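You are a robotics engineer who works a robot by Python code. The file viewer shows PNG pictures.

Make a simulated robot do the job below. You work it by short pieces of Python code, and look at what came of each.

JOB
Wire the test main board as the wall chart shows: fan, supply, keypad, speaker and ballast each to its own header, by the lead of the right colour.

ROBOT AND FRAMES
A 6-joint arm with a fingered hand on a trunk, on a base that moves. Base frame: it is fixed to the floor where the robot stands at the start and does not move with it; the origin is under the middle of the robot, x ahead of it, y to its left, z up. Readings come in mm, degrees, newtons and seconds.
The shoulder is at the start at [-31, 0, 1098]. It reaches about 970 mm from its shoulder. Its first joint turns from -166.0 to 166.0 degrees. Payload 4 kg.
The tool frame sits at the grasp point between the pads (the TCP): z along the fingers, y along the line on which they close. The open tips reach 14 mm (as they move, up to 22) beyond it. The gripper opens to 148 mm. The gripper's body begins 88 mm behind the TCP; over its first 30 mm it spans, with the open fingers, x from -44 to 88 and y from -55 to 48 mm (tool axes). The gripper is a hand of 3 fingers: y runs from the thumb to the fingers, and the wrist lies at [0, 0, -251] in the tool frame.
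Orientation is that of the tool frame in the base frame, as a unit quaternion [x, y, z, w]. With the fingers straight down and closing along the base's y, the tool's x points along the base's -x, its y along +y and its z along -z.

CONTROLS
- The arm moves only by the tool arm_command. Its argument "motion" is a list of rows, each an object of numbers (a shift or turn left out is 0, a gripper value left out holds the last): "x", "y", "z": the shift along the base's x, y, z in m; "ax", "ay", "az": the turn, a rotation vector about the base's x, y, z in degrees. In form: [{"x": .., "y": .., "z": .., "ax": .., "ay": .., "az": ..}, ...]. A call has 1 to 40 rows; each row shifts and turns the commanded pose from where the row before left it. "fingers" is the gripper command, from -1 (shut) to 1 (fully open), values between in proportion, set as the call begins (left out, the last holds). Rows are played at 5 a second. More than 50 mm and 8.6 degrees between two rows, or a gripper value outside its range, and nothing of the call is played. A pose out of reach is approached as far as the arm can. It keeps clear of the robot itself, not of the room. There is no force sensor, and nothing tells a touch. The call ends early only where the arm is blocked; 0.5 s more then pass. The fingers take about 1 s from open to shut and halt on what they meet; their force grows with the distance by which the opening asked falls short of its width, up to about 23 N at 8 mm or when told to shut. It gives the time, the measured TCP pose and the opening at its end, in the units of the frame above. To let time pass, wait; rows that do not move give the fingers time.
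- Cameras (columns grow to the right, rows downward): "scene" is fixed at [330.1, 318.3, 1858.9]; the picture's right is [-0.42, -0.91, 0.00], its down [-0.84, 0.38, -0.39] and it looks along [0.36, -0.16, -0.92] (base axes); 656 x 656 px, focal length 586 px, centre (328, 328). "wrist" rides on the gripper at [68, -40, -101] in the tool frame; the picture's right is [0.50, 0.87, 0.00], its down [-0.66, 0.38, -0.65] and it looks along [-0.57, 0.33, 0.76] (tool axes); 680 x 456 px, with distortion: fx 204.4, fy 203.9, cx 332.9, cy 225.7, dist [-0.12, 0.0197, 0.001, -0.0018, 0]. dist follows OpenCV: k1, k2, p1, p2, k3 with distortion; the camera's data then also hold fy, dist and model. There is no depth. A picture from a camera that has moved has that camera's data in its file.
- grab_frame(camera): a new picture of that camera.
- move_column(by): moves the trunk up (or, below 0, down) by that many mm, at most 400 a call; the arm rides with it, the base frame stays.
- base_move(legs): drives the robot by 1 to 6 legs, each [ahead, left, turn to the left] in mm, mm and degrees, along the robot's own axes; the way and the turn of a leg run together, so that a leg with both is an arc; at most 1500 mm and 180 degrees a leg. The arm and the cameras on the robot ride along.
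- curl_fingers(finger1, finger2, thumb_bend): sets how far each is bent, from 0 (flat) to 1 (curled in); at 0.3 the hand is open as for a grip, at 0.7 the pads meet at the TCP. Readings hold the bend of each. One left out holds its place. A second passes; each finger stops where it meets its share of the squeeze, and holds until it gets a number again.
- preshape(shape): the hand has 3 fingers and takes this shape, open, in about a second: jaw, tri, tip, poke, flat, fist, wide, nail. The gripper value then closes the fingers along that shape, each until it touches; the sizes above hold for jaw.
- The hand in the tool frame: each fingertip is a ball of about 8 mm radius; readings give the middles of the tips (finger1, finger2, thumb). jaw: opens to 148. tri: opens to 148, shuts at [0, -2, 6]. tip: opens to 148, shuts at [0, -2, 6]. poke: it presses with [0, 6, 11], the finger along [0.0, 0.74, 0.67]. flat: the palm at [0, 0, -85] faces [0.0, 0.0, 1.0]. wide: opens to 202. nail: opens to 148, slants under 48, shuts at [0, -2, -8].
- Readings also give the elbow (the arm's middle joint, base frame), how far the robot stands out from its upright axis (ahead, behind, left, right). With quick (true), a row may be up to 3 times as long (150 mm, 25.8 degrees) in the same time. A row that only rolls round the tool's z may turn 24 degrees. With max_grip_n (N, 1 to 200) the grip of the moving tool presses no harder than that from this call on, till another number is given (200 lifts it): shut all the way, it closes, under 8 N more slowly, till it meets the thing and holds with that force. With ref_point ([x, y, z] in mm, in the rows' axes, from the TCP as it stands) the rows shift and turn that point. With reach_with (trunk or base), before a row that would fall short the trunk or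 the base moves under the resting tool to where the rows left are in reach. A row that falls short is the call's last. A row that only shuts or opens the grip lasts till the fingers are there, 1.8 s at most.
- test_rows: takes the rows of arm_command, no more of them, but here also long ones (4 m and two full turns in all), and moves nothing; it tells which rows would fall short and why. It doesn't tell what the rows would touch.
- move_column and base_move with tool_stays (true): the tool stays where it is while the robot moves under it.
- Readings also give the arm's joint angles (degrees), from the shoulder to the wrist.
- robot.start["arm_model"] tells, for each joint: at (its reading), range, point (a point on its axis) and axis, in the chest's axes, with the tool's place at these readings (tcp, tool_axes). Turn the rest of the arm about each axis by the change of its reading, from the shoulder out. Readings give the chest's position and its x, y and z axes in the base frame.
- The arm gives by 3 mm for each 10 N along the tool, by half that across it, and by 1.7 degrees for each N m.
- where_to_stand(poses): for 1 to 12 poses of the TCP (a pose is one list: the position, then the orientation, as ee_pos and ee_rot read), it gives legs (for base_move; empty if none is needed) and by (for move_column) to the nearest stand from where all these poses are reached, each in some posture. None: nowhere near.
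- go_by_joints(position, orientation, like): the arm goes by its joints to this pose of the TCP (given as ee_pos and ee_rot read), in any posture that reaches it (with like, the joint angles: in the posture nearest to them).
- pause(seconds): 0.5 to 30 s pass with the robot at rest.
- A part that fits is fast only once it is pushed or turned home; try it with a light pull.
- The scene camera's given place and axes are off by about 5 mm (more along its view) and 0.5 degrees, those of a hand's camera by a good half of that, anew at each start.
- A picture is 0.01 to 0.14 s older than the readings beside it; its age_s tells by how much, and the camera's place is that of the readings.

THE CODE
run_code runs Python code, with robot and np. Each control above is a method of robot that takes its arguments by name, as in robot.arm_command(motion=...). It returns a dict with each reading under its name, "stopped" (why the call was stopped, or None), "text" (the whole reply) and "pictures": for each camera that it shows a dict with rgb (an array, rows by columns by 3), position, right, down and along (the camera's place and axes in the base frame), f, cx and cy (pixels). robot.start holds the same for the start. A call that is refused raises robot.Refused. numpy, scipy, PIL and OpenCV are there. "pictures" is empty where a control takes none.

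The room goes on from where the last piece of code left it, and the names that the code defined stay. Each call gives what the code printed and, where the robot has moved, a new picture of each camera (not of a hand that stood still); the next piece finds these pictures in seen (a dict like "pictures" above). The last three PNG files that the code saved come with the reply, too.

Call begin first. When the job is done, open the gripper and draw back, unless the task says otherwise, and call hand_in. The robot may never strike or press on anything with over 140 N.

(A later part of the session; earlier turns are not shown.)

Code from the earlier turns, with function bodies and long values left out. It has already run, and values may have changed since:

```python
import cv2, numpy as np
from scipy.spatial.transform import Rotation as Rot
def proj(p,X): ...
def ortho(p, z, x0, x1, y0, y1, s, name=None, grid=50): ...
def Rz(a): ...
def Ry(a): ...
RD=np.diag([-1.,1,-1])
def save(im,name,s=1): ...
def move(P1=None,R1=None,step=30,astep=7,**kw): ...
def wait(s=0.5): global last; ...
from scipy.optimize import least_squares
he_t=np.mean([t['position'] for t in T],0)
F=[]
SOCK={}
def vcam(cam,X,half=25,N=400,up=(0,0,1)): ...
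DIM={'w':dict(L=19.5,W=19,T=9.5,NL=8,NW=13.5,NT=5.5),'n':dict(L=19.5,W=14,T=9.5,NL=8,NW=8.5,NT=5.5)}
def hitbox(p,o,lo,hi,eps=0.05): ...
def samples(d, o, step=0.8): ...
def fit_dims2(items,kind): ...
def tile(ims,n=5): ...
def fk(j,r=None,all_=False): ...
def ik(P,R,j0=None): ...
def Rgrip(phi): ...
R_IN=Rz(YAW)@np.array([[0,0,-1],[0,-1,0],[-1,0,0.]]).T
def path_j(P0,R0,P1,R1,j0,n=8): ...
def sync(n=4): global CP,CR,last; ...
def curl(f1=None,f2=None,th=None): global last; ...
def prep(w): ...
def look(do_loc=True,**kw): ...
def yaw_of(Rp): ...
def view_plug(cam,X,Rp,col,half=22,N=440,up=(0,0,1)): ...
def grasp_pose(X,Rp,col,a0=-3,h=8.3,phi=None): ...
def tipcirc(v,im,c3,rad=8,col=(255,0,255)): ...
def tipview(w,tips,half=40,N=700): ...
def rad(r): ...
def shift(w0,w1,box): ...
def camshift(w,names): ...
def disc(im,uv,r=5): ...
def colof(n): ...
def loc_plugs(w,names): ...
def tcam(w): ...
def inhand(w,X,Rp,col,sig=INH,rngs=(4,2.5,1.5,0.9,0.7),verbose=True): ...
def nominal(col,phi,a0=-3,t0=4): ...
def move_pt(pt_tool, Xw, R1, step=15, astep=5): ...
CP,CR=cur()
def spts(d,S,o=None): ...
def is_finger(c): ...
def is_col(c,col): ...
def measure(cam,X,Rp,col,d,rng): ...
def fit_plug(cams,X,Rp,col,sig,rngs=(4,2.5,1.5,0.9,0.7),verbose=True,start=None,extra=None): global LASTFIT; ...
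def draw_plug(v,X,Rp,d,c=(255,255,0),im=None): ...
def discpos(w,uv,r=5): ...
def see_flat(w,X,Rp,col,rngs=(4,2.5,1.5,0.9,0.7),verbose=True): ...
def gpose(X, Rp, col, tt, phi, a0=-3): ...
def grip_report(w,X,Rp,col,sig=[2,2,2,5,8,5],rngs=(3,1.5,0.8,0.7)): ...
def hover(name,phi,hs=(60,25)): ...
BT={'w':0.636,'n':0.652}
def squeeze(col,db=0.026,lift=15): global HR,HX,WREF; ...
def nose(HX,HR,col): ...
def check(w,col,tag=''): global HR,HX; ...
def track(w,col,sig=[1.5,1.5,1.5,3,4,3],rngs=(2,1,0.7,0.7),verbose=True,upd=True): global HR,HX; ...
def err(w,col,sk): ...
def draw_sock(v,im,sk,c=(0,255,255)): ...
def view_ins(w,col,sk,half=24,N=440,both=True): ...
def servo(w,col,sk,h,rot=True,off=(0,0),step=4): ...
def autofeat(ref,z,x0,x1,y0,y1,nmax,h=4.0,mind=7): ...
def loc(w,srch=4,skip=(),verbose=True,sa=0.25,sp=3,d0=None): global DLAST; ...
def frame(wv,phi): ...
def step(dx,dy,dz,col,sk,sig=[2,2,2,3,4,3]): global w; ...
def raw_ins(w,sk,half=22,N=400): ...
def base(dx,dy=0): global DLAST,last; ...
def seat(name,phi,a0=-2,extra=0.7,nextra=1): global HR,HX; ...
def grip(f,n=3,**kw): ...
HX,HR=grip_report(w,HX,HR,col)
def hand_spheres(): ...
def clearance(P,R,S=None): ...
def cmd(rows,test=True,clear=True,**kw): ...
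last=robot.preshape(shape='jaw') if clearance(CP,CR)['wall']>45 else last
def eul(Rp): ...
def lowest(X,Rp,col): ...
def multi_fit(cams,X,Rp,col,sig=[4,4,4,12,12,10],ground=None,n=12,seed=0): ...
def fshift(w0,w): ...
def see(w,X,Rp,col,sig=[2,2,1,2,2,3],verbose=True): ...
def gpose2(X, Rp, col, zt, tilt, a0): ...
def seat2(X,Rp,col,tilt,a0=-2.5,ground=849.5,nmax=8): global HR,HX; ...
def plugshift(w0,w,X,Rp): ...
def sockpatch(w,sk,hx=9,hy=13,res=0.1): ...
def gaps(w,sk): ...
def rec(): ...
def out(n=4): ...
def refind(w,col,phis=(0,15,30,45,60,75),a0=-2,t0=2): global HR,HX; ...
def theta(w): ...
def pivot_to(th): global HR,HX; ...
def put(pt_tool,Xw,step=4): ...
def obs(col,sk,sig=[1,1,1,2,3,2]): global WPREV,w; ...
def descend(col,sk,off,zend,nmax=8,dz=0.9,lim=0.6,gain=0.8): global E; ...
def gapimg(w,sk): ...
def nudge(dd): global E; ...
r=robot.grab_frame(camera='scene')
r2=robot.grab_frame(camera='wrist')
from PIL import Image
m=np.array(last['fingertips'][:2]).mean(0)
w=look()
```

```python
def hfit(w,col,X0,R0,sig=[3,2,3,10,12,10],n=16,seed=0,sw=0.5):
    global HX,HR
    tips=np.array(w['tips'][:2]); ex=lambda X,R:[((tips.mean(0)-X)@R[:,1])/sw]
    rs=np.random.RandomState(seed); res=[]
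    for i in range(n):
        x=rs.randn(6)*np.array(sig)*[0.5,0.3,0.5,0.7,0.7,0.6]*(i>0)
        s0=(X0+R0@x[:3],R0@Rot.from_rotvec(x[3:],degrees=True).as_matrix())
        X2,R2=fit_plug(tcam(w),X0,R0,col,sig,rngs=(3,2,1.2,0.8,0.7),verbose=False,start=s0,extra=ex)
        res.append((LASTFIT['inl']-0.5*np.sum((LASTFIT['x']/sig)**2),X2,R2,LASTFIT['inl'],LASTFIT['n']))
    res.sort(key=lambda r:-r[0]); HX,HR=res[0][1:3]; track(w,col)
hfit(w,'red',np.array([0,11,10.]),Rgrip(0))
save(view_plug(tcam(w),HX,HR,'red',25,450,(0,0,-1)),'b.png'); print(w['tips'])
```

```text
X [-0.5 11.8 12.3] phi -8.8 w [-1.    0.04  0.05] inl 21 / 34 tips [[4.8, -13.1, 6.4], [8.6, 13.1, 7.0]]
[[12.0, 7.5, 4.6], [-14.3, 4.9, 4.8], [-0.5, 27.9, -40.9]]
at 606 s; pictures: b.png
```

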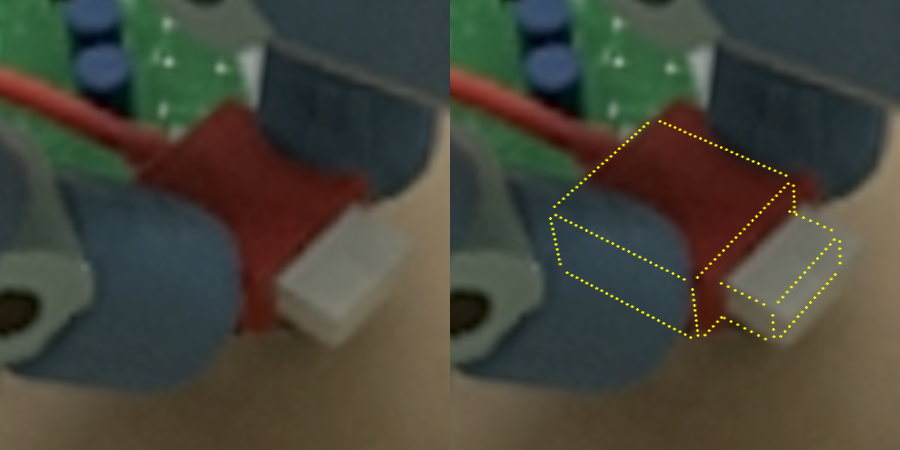

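```python
v=vcam(tcam(w),HX,25,450,(0,0,-1))
def pnp(v,pts,uv,X0,R0):
    pts=np.array(pts,float);uv=np.array(uv,float)
    f=lambda x:(proj(v,pts@(R0@Rot.from_rotvec(x[3:],degrees=True).as_matrix()).T+X0+x[:3])-uv).ravel()
    s=least_squares(f,np.zeros(6)); print('pnp res',s.fun.round(1)); x=s.x
    return X0+x[:3],R0@Rot.from_rotvec(x[3:],degrees=True).as_matrix()
d=DIM['w'];L,W_,T_,NL,NW,NT=[d[k] for k in('L','W','T','NL','NW','NT')]
pts=[(-L/2,W_/2,T_/2),(L/2,W_/2,T_/2),(L/2,-NW/2,NT/2),(L/2,NW/2,NT/2),(L/2+NL,NW/2,NT/2),(L/2+NL,-NW/2,NT/2),(L/2+NL,-NW/2,-NT/2),(L/2,-W_/2,-T_/2)]
uv=[(232,100),(362,175),(276,283),(352,208),(413,245),(335,320),(335,348),(250,332)]
HX,HR=pnp(v,pts,uv,HX,HR); print(HX,HR.round(2))
HX,HR=grip_report(w,HX,HR,'red',sig=[3,3,3,6,6,6],rngs=(1.5,1,0.7,0.7))
save(view_plug(tcam(w),HX,HR,'red',25,450,(0,0,-1)),'b.png')
```

```text
pnp res [-1.9 -3.9  6.1  5.2  0.3 -4.  -1.7 -0.5 -5.4 -1.8 -0.6 -2.  -3.7  0.9
  7.1  6. ]
[-3.43684972 11.46935131 12.91004279] [[ 0.02 -1.   -0.01]
 [-1.   -0.02  0.02]
 [-0.02  0.01 -1.  ]]
X [-5.2 13.  14.4] phi -4.6 w [-1.   -0.04 -0.01] inl 36 / 46 tips in plug [[6.9, -16.8, 9.4], [8.4, 9.5, 8.9]]
at 606 s; pictures: b.png
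```

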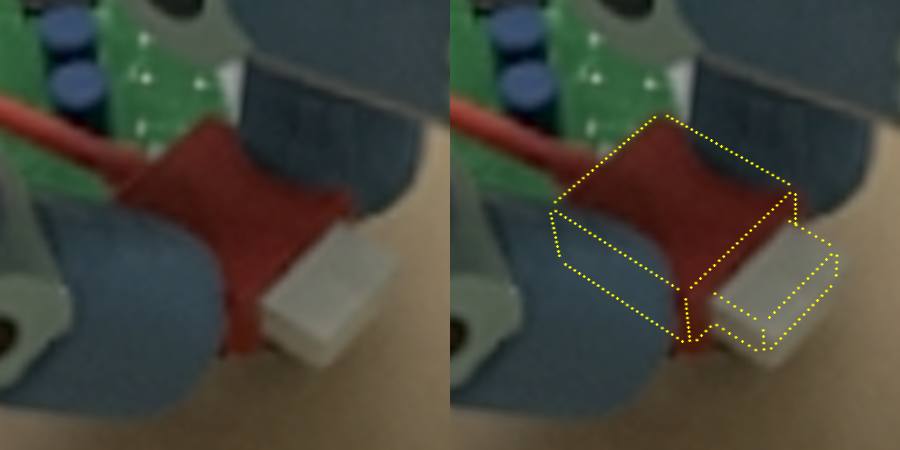

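```python
m=np.array(last['fingertips'][:2]).mean(0)
move_pt(m,np.array([648,305,880.]),Rz(-8)@CR); 
move_pt(m,np.array([648,305,864.]),CR,step=5); wait(); w=look(False); ims=[tipview(w,[],35,400)]
move_pt(m,np.array([648,305,859.5]),CR,step=2); wait(); w=look(False); ims.append(tipview(w,[],35,400))
curl(0.635,0.635); wait(); w=look(False); ims.append(tipview(w,[],35,400))
curl(0.60,0.60); wait(); w=look(False); ims.append(tipview(w,[],35,400))
save(tile(ims,4),'b.png')
X,Rp=multi_fit(w['cam'],np.array([649,302,855.]),Rz(124),'red',sig=[4,4,2,6,10,10],ground=849.5)
save(view_plug(w['cam'],X,Rp,'red'),'a.png')
```

```text
multi [651.2 301.8 856.2] [130.1  13.1   0.2] (78, 95) lowest 849.3
at 614 s; pictures: scene, wrist, b.png, a.png
```

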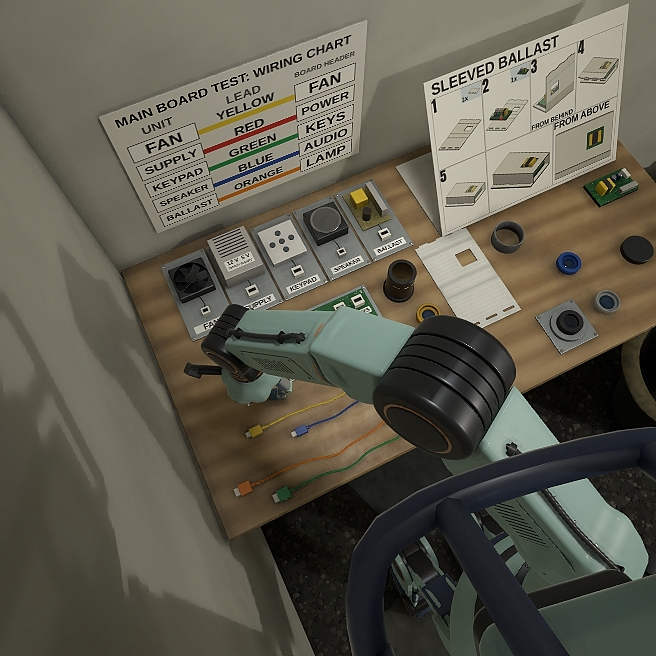

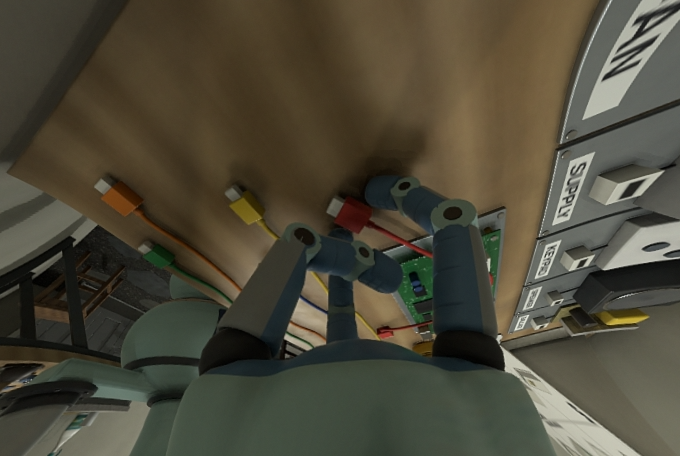

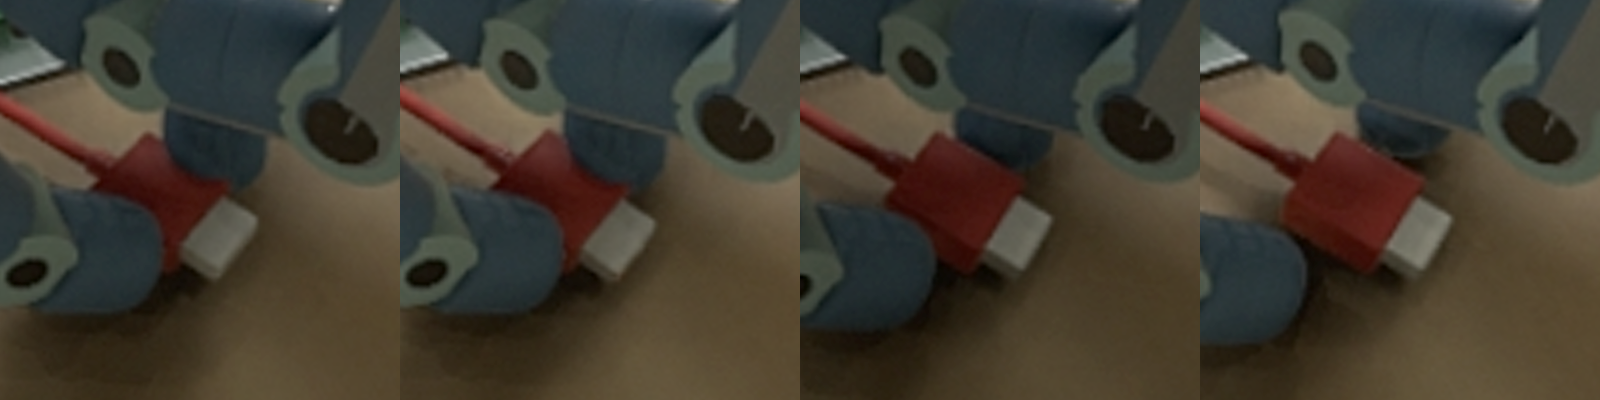

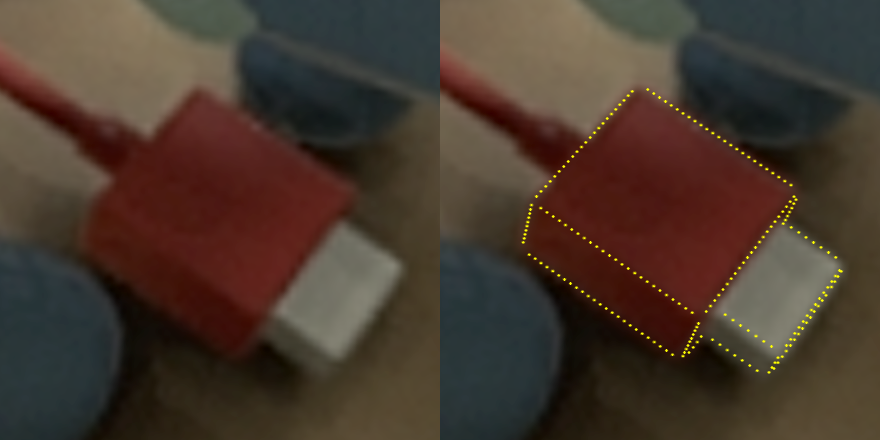

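```python
col='red'
move(CP+[0,0,14],step=7)
move(*gpose2(X,Rp,col,849.5+24,47,-3),step=10,astep=5); wait(); w=look(False); X,Rp=see(w,X,Rp,col); print(last['joint angles'])
ims=seat2(X,Rp,col,47,a0=-3)
save(tile(ims,2),'a.png')
```

```text
see [650.6 303.8 855.8] [129.5  14.   -1.9] 95 104
[-12.2, 48.7, 0.0, 76.0, 40.0, 76.3, 42.4]
  see [650.6 303.2 856.6] [129.6  14.6  -1.8] 111 123
  see [651.2 302.8 856.8] [130.6  14.7  -1.4] 115 124
  see [651.6 302.7 857.7] [130.9  14.6  -1.1] 115 126
  see [651.5 302.6 857.6] [130.5  14.5  -1.3] 105 111
0 [-0. -0.] [-0.06 -0.01] [651.9 302.7 857.2] [130.7  14.7  -1.4] tips in plug [[-3.5, -17.4, 2.5], [-1.9, 18.6, 3.1]]
1 [ 0.   -0.01] [-0.06  0.01] [651.2 303.5 857. ] [130.5  14.5  -1.6] tips in plug [[-4.3, -17.3, 1.6], [-2.8, 18.7, 2.3]]
2 [ 0. -0.] [0.03 0.14] [651.2 303.4 856.9] [130.8  13.1  -1.6] tips in plug [[-4.2, -17.3, 1.1], [-2.5, 18.7, 1.8]]
3 [ 0.01 -0.  ] [0.05 0.19] [651.2 303.3 856.5] [131.1  13.5  -1.5] tips in plug [[-4.0, -17.4, 0.7], [-2.1, 18.6, 1.4]]
4 [-0.05 -0.02] [-0.12 -0.19] [652.7 303.1 855.8] [130.8   5.9  -2.5] tips in plug [[-2.6, -16.4, 0.9], [-1.0, 19.6, 2.0]]
5 [-1.57  0.89] [-0.55 -0.65] [652.2 303.2 854.9] [127.3   2.3  -2.1] tips in plug [[-1.4, -17.2, 1.1], [-2.9, 18.9, 2.6]]
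at 631 s; pictures: scene, wrist, a.png
```

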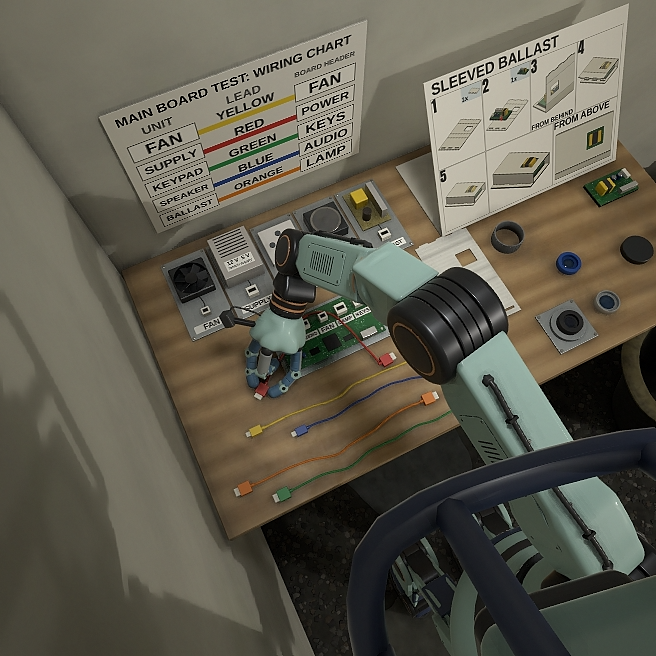

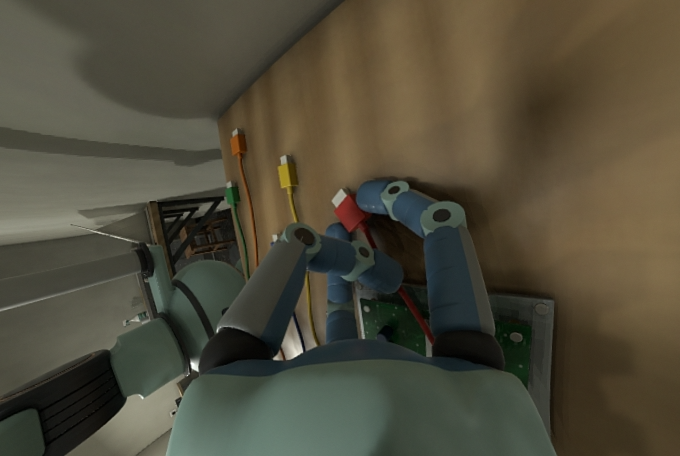

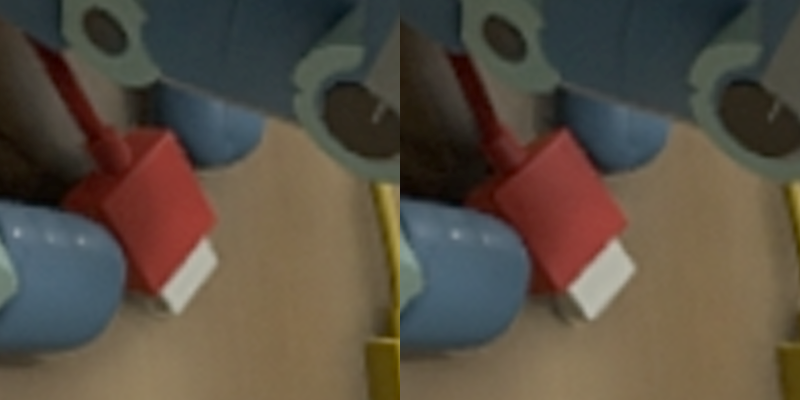

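```python
X,Rp=CP+CR@HX,CR@HR
curl(0.62,0.62); move(CP+[0,0,5]); wait(); w=look(False)
X,Rp=multi_fit(w['cam'],X,Rp,col,sig=[2,2,2,4,10,5],ground=849.5,n=6)
move(CP+[0,0,-2.6]); wait(); w=look(False); X,Rp=see(w,X,Rp,col)
print('tips in plug',((CP+np.array(last['fingertips'][:2])@CR.T-X)@Rp).round(1).tolist())
save(view_plug(w['cam'],X,Rp,'red'),'a.png')
```

```text
multi [650.7 302.3 854.3] [125.4  -0.2  -1.4] (107, 123) lowest 849.2
  see [650.  301.3 853.3] [125.3  -0.9  -1.2] 121 133
tips in plug [[-1.3, -21.8, 3.4], [-5.3, 17.4, 4.5]]
at 634 s; pictures: scene, wrist, a.png
```

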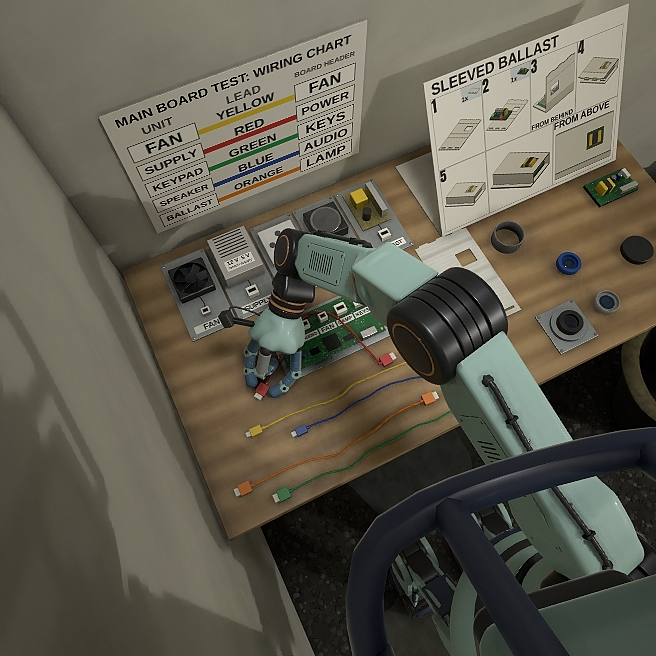

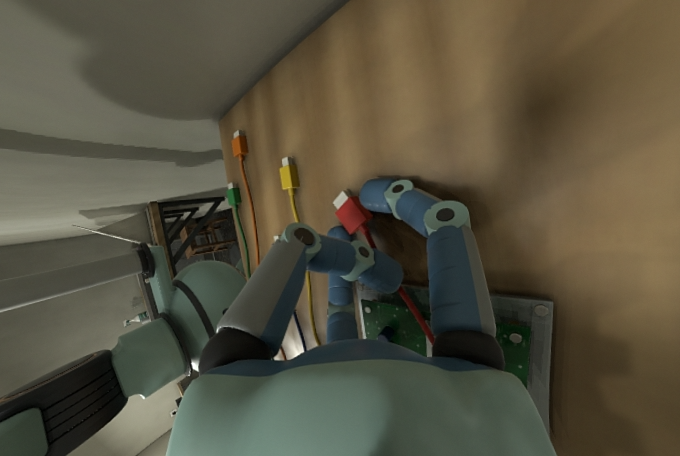

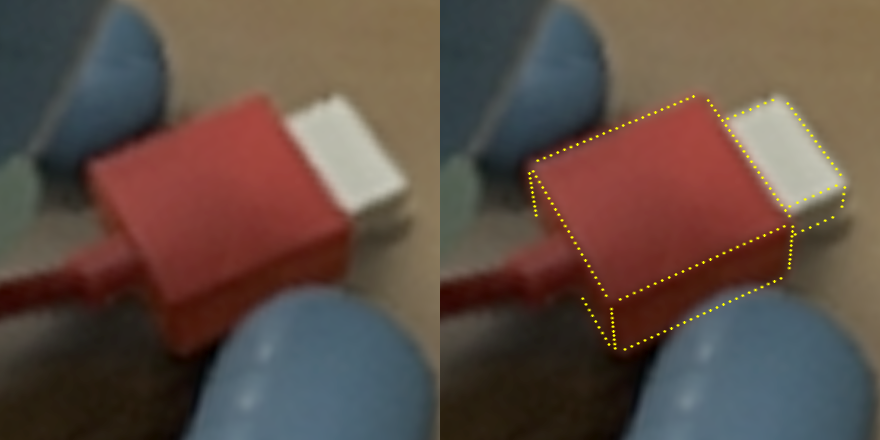

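```python
move(CP+[0,0,6]); 
ims=seat2(X,Rp,col,47,a0=-2.5,ground=849.0)
ims+=squeeze(col,db=0.026,lift=12)
save(tile(ims,4),'a.png')
```

```text
see [649.  301.5 853.6] [124.6  -0.8  -2. ] 101 115
  see [649.2 301.4 853.5] [124.9  -1.   -1.3] 106 116
  see [648.8 301.4 853.3] [124.8  -1.2  -1.2] 98 101
0 [-0.01 -0.01] [-0.04 -0.02] [649.  301.3 852.8] [124.8  -1.1  -1.2] tips in plug [[-3.2, -18.7, 5.5], [-1.9, 17.8, 8.0]]
1 [-0.34 -0.02] [-0.06 -0.02] [648.5 301.4 853.1] [123.6  -1.1  -0.5] tips in plug [[-1.5, -18.6, 6.2], [-2.7, 17.4, 6.6]]
2 [-0.53  0.28] [-0.06 -0.02] [648.9 301.3 852.8] [123.5  -1.1  -0.6] tips in plug [[-1.2, -18.3, 5.7], [-2.5, 17.7, 6.1]]
3 [-0.57  0.02] [-0.13  0.05] [648.9 301.4 852.6] [123.5  -0.8  -0.5] tips in plug [[-1.3, -18.2, 5.2], [-2.6, 17.8, 5.5]]
4 [-0.89 -0.15] [-0.23  0.02] [649.  301.5 852.1] [123.7  -0.6  -0.6] tips in plug [[-1.5, -18.1, 4.8], [-2.6, 17.9, 5.2]]
X [-1.2 10.6 11.6] phi 45.8 w [-1.   -0.    0.02] inl 99 / 102 tips in plug [[-2.2, -18.2, 4.9], [-3.5, 15.4, 6.0]]
[0.63, 0.63, 1.0] [[17.0, 10.6, 6.3], [-17.2, 10.2, 5.6]]
X [-0.7 11.7 10.8] phi 60.1 w [-1.    0.07 -0.04] inl 105 / 110 tips in plug [[-4.6, -17.6, 2.5], [-2.7, 16.5, 4.5]]
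at 648 s; pictures: scene, wrist, b.png, a.png
```

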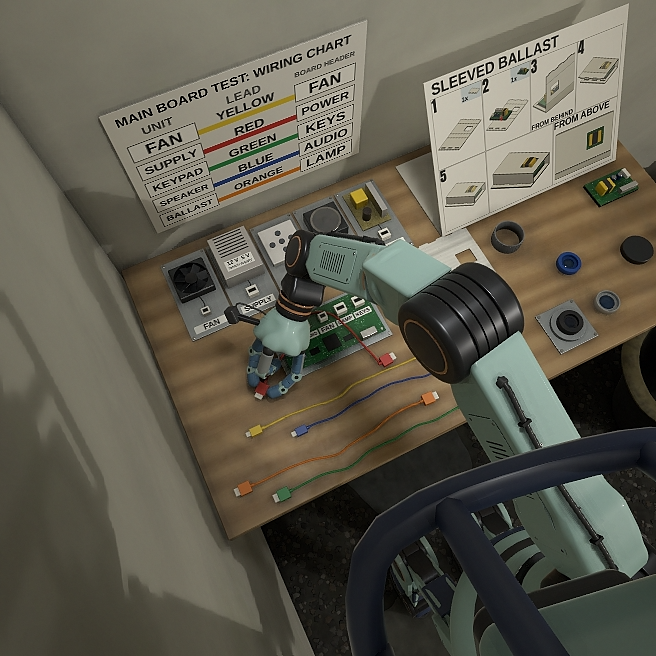

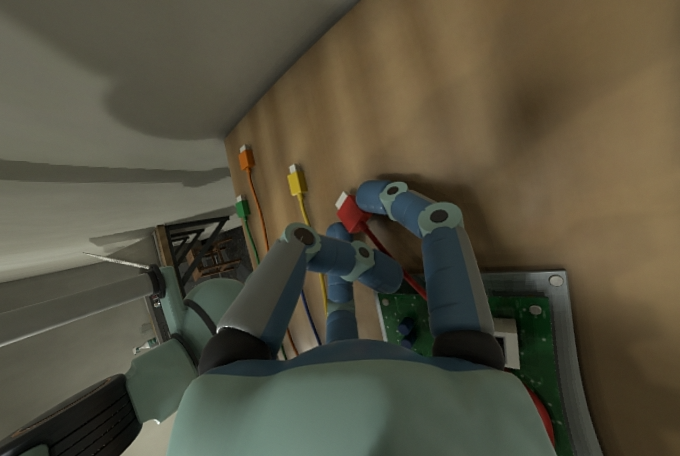

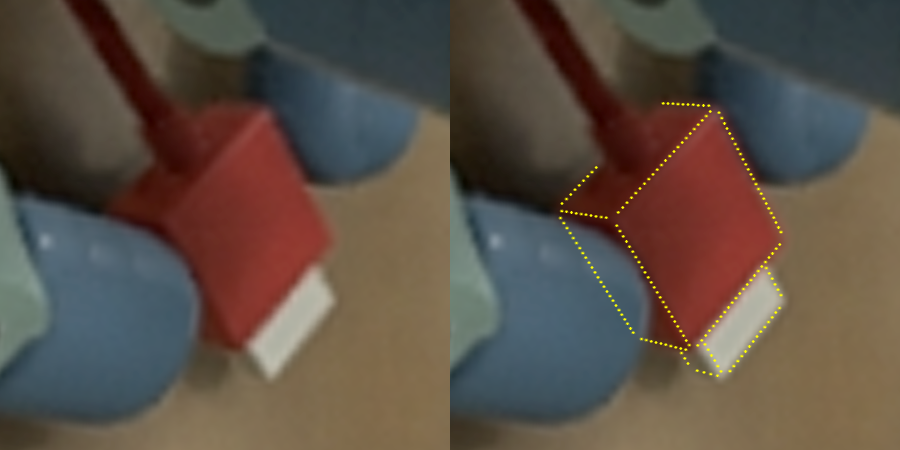

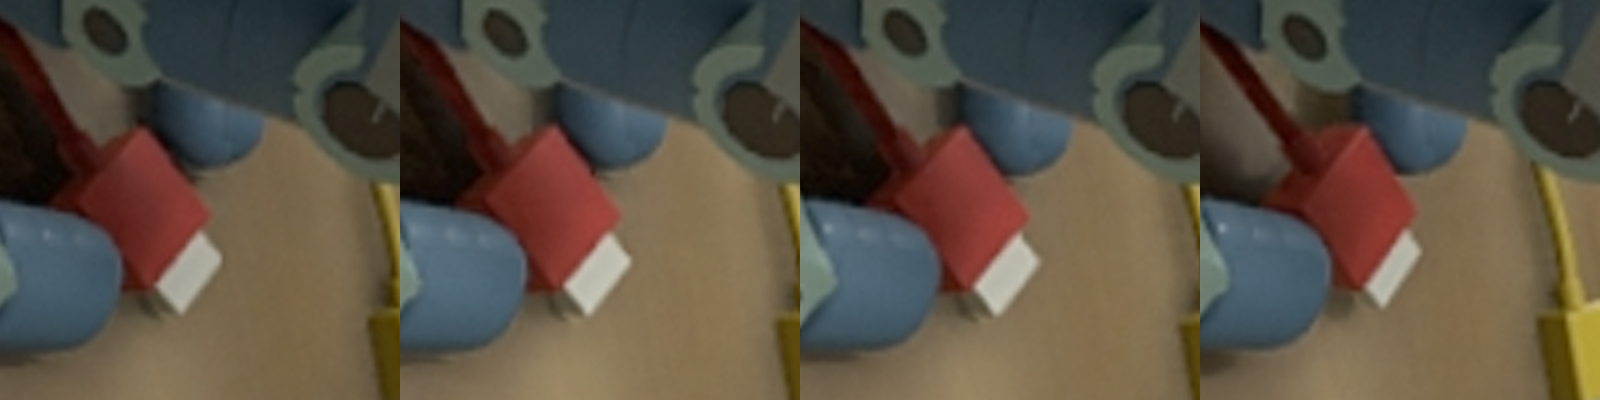

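```python
def tipm(): return np.array(last['fingertips'][:2]).mean(0)
def place_plug(Xw,Rw,step=10,astep=4):
    # move so that the held plug's centre gets to Xw with the plug's axes Rw (command frame)
    move_pt(HX,np.array(Xw,float),Rw@HR.T,step=step,astep=astep)
move(CP+[0,0,35],step=10); wait(); w=look(); track(w,col,sig=[2,2,2,4,10,4],rngs=(3,2,1,0.7,0.7))
Rw=Rz(100); print(ik(SOCK['POWER']+[0,0,20]-Rw@HR.T@HX,Rw@HR.T), clearance(SOCK['POWER']+[0,0,5]-Rw@HR.T@HX,Rw@HR.T))
save(view_plug(tcam(w),HX,HR,col,25,450,(0,0,-1)),'b.png')
```

```text
loc [ 0.63  0.09 -0.24 -0.03  0.02  0.04] inl 5 / 7 med 0.18
  X [-0.3 11.1 10.6] phi 61.9 w [-1.    0.06 -0.04] inl 1 / 2 tips [[-4.6, -17.1, 1.8], [-2.9, 17.0, 3.8]]
(array([ 2.9211707 , 48.18536322,  0.        , 82.7245167 , 64.54425542,
       75.03606514, 43.47483198]), np.float64(8.562624452521629e-10)) {'wall': np.float64(228.70024547249872), 'back': np.float64(165.16799139848445), 'tube': np.float64(13.959141776523097), 'supply': np.float64(82.13966025180635), 'sign': np.float64(63.8710710908089), 'ring': np.float64(90.19313607744397)}
at 650 s; pictures: scene, wrist, b.png
```

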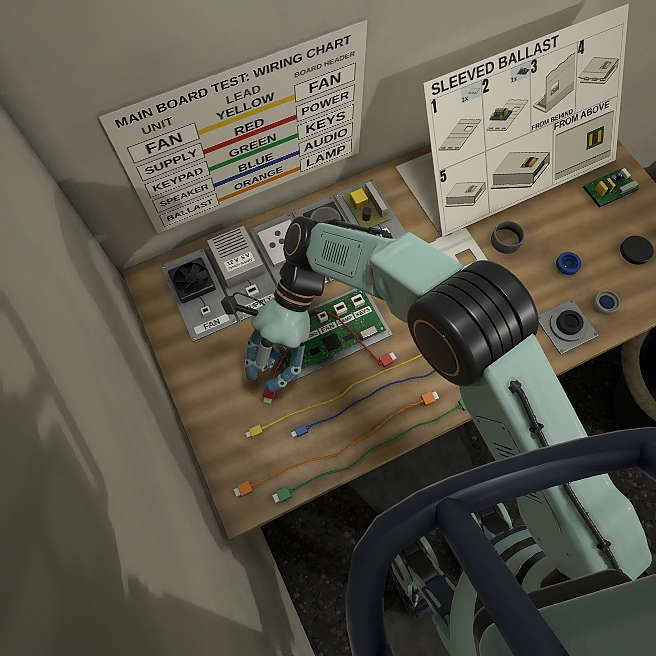

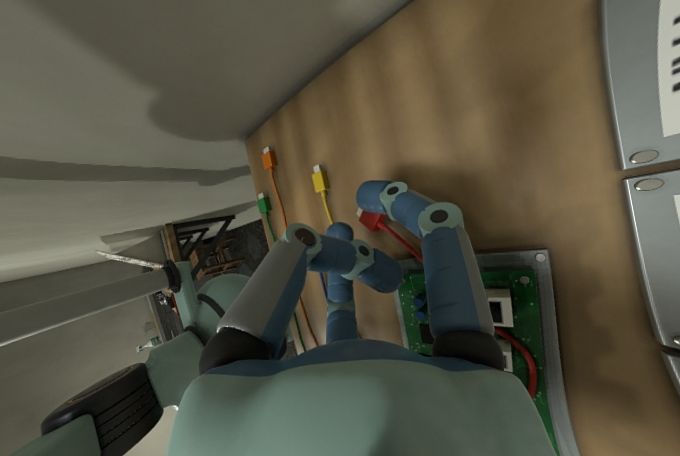

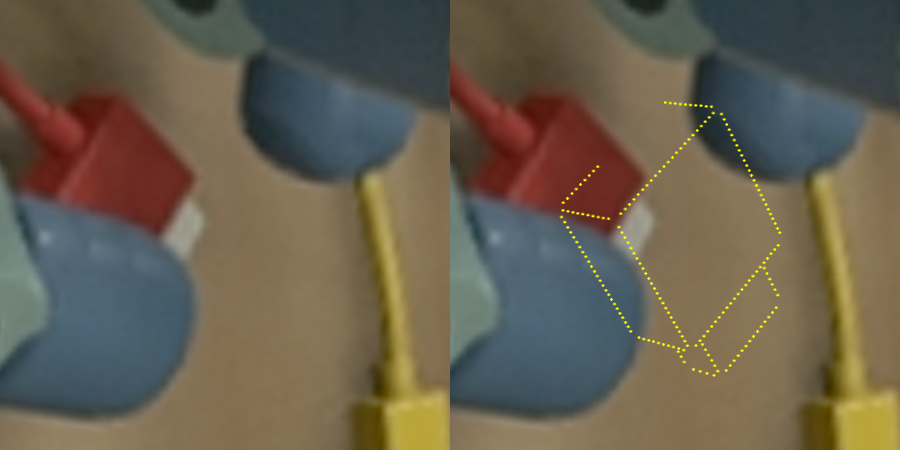

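```python
print(last['bend'],last['fingertips'])
curl(0.6,0.6); print(last['bend'])
move(CP+[0,0,-18],step=6); wait(); w=look()
X,Rp=multi_fit(w['cam'],np.array([650,298,856.]),Rz(124)@Ry(10),col,sig=[6,6,3,6,12,10],ground=850.4,n=16)
save(view_plug(w['cam'],X,Rp,'red'),'a.png')
```

```text
[0.63, 0.63, 1.0] [[17.0, 10.6, 6.3], [-17.2, 10.2, 5.6], [-0.2, 29.4, -37.9]]
[0.61, 0.6, 1.0]
loc [-0.12  1.79 -0.42  0.02 -0.04 -0.08] inl 2 / 3 med 0.09
multi [640.1 294.1 857.4] [141.5  15.1  -1.3] (129, 147) lowest 849.9
at 653 s; pictures: scene, wrist, a.png
```

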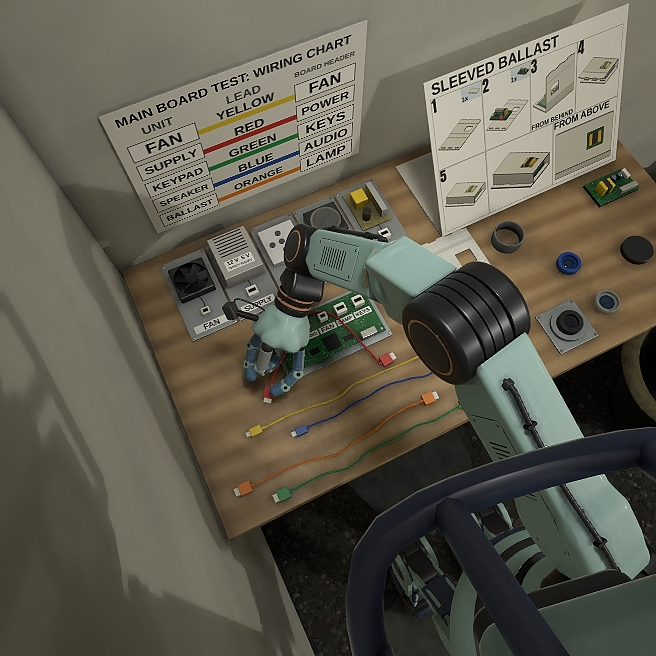

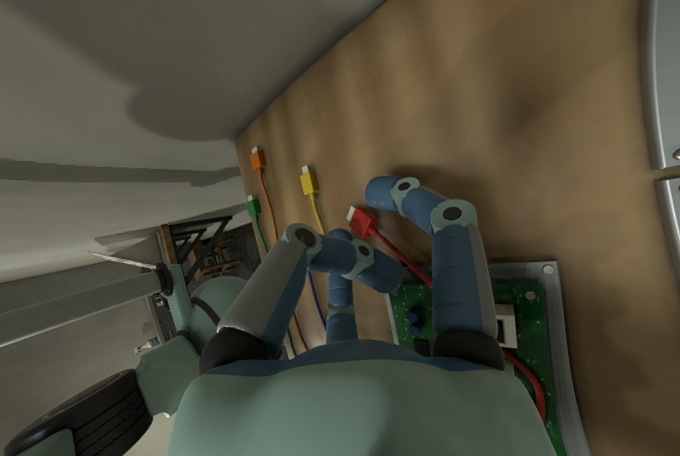

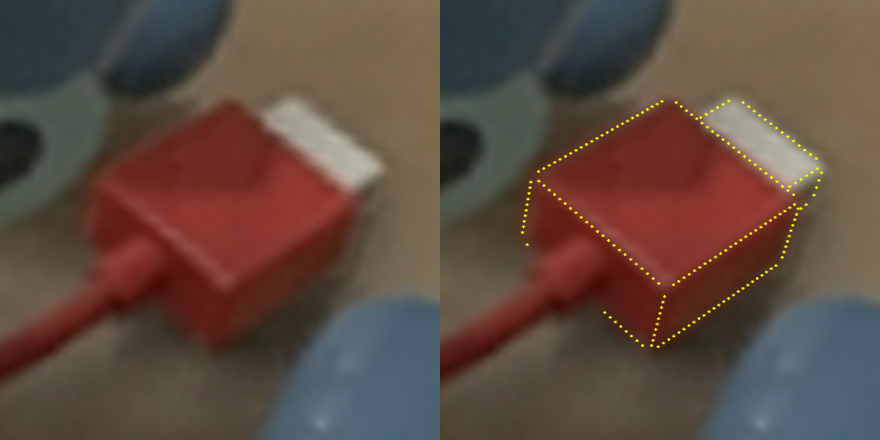

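```python
def tips_in(X,Rp): return ((CP+np.array(last['fingertips'][:2])@CR.T-X)@Rp).round(1).tolist()
X=X-w['d'][:3]
move(*gpose2(X,Rp,col,849.5+25,36,-3),step=10,astep=5); wait(); w=look(False); X,Rp=see(w,X,Rp,col,sig=[2,2,2,2,3,3]); print(last['joint angles'])
b=BT['w']; curl(b-0.022,b-0.022)
for h in (16,11.5,9.6):
    move(*gpose2(X,Rp,col,849.5+h,36,-3),step=4); wait(); w=look(False); X,Rp=see(w,X,Rp,col); print(tips_in(X,Rp),last['bend'])
save(np.hstack([tipview(w,[],35,440),view_plug(w['cam'],X,Rp,'red')]),'a.png')
```

```text
see [640.9 292.9 856. ] [141.1  15.4  -2.1] 97 104
[-16.4, 44.9, 0.0, 77.9, 28.1, 72.7, 41.3]
  see [641.  292.5 856.1] [141.3  15.7  -2. ] 116 131
[[-6.0, -22.7, 6.3], [-7.0, 20.2, 7.4]] [0.61, 0.61, 1.0]
  see [641.4 292.8 856.7] [142.5  15.8  -1. ] 119 135
[[-5.0, -21.6, 1.6], [-5.4, 21.3, 2.1]] [0.61, 0.61, 1.0]
  see [640.9 293.1 856.3] [142.   16.1  -0.9] 120 133
[[-5.0, -21.1, 0.3], [-5.4, 21.3, 0.8]] [0.61, 0.61, 1.0]
at 659 s; pictures: scene, wrist, a.png
```

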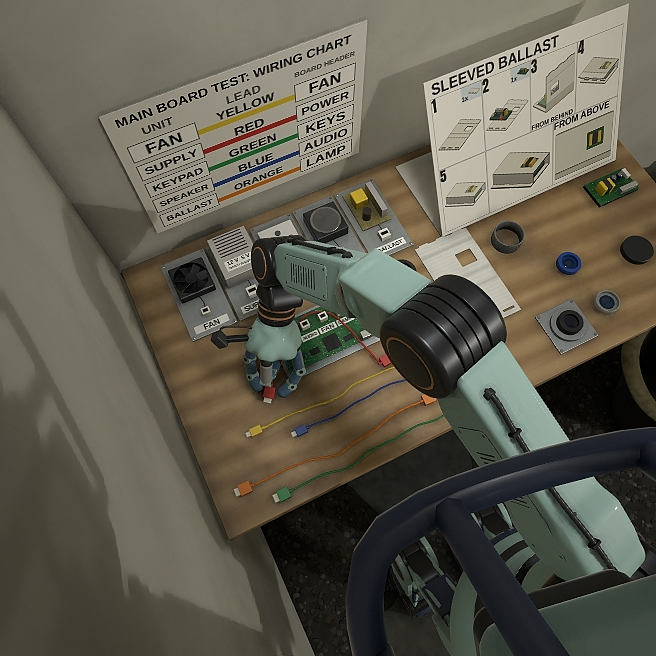

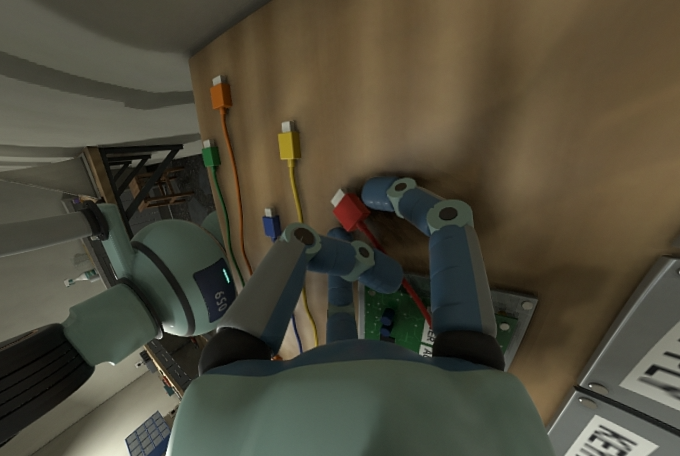

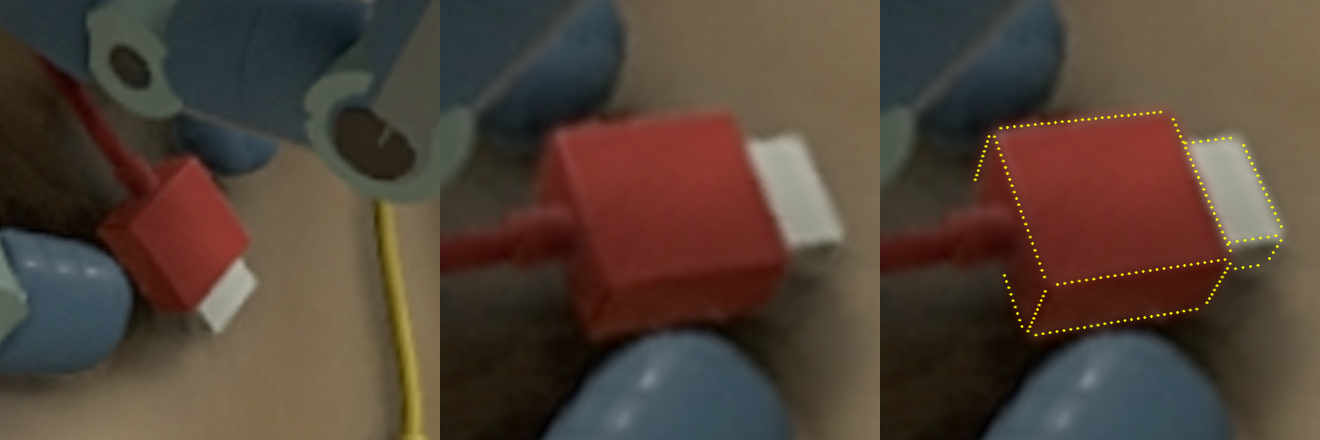

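```python
curl(b-0.008,b-0.008); move(CP+[0,0,-0.7]); wait(); w=look(False); X,Rp=see(w,X,Rp,col); print(tips_in(X,Rp),last['bend'])
HX,HR=CR.T@(X-CP),CR.T@Rp; ims=[tipview(w,[],30,400)]
curl(b+0.04,b+0.04); wait(1); print(last['bend'],last['fingertips'][:2]); w=look(False); HX,HR=grip_report(w,HX,HR,col); ims.append(tipview(w,[],30,400))
move(CP+[0,0,4],step=2); wait(1); print(last['bend'],last['fingertips'][:2]); w=look(False); HX,HR=grip_report(w,HX,HR,col); ims.append(tipview(w,[],30,400))
save(tile(ims,3),'a.png')
```

```text
see [640.9 293.3 855.8] [141.8  15.9  -1.2] 112 119
[[-4.9, -18.4, 1.4], [-6.2, 17.9, 1.0]] [0.63, 0.63, 1.0]
[0.64, 0.64, 1.0] [[17.2, 9.1, 6.8], [-14.8, 8.4, 7.1]]
X [ 0.8  7.4 11.2] phi 50.1 w [-1.   -0.01  0.05] inl 97 / 106 tips in plug [[-3.8, -16.6, 1.1], [-4.5, 15.3, 2.2]]
[0.64, 0.64, 1.0] [[17.2, 9.1, 6.8], [-16.4, 10.0, 7.3]]
X [ 0.8  7.6 11.3] phi 50.8 w [-1.    0.01  0.06] inl 94 / 106 tips in plug [[-3.7, -16.6, 0.9], [-5.4, 16.9, 1.5]]
at 665 s; pictures: scene, wrist, a.png
```

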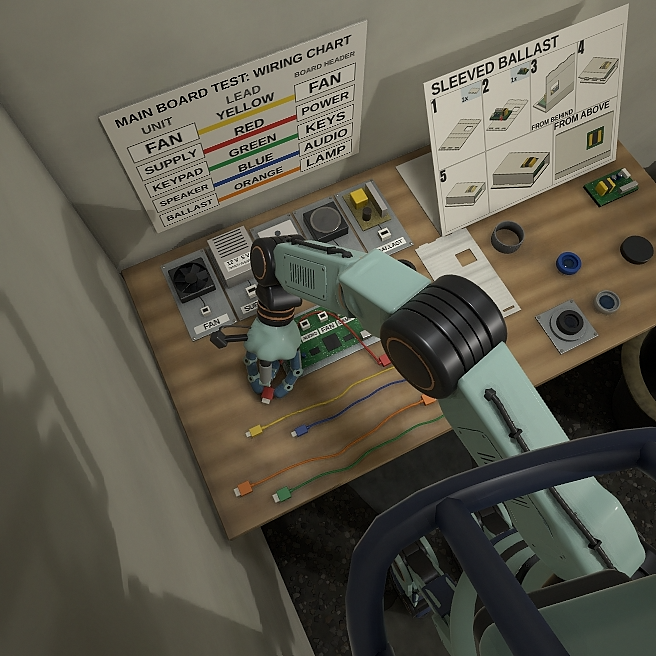

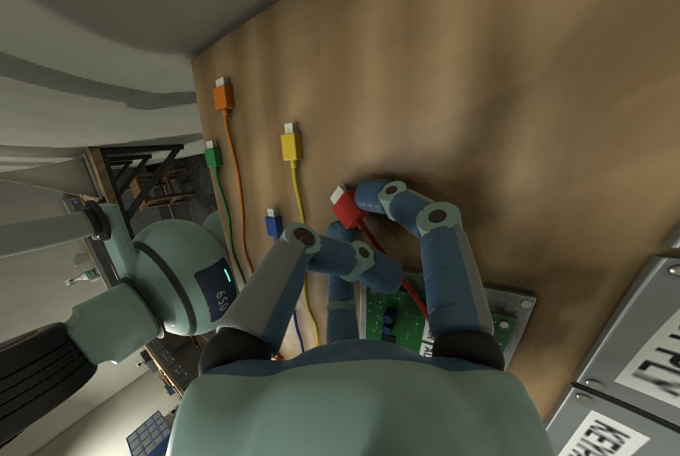

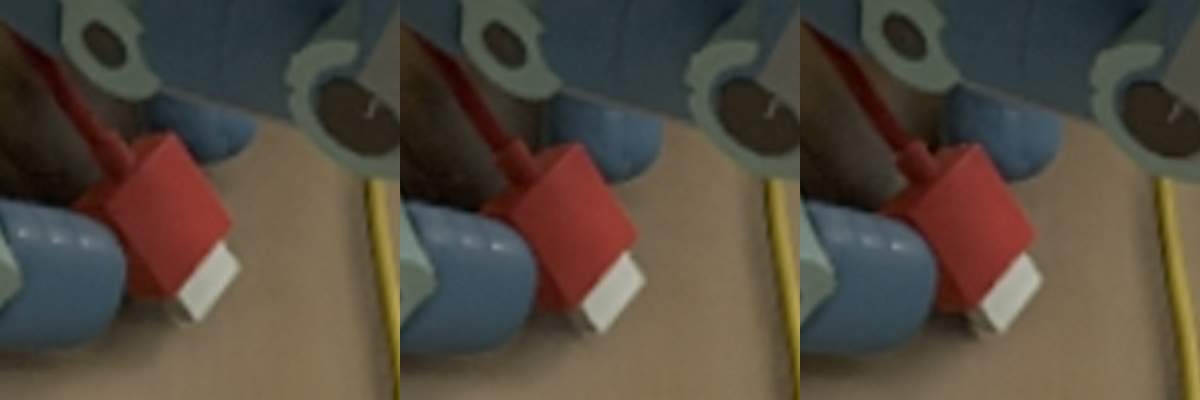

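```python
def ins_pose(sk,h,HX_=None,HR_=None,off=(0,0)):
    HX_=HX if HX_ is None else HX_; HR_=HR if HR_ is None else HR_
    R=R_IN@HR_.T; return SOCK[sk]+[off[0],off[1],h]-R@nose(HX_,HR_,col),R
np.set_printoptions(suppress=True,precision=2,linewidth=160)
j=last['joint angles']; P0,R0=CP,CR
Rv=Rz(-88)@RD
for P1,R1 in [(np.array([660,270,960.]),Rz(-110)@RD),(np.array([700,190,1070.]),Rv),(np.array([640,270,1000.]),Rv),ins_pose('POWER',60),ins_pose('POWER',0)]:
    j,e=path_j(P0,R0,P1,R1,j); print(P1.round(0),j.round(0),round(e,2)); P0,R0=P1,R1
print(eul(ins_pose('POWER',0)[1]),ins_pose('POWER',0)[1][:,2],Rv[:,1],CR[:,1])
```

```text
[660. 270. 960.] [-27.  27.   0.  91.  -5.  54.  50.] 0.0
[ 700.  190. 1070.] [-18.  21.   0.  81.  -3.  70.  17.] 0.0
[ 640.  270. 1000.] [-29.  22.   0.  93.  -5.  58.  30.] 0.0
[714. 223. 957.] [-29.  20.   0. 117. -91.  24. 110.] 0.0
[714. 223. 897.] [ -28.   27.    0.  118. -109.   25.  130.] 0.0
[ 89.4   2.6 140.8] [ 0.63 -0.04 -0.77] [1.   0.03 0.  ] [ 0.64 -0.49 -0.59]
at 665 s; pictures: none, as the robot has not moved
```

```python
move(CP+[3,-3,25],step=8)
move(np.array([670,255,960.]),Rz(-110)@RD,step=12,astep=4); wait(); w=look(); track(w,col,sig=[2,2,2,4,10,4],rngs=(3,2,1,0.7,0.7))
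move(np.array([700,190,1075.]),Rv,step=15,astep=4); wait(); w=look(); track(w,col,sig=[2,2,2,4,10,4],rngs=(3,2,1,0.7,0.7))
save(view_plug(tcam(w),HX,HR,col,25,450,(0,0,-1)),'b.png'); save(w,'a.png',2)
```

```text
loc [-2.12  1.5   0.83 -0.19  0.1   0.21] inl 6 / 6 med 0.12
  X [ 0.7  7.  11.2] phi 44.7 w [-1.    0.01  0.06] inl 97 / 102 tips [[-3.9, -16.8, 0.9], [-5.5, 16.8, 1.5]]
loc [-0.3   0.87  0.85  0.01  0.01  0.03] inl 4 / 4 med 0.06
  X [0.1 5.7 8.7] phi 10.1 w [-1.    0.02  0.07] inl 43 / 63 tips [[-3.8, -17.1, 0.1], [-4.3, 16.4, 1.8]]
at 672 s; pictures: scene, wrist, b.png, a.png
```

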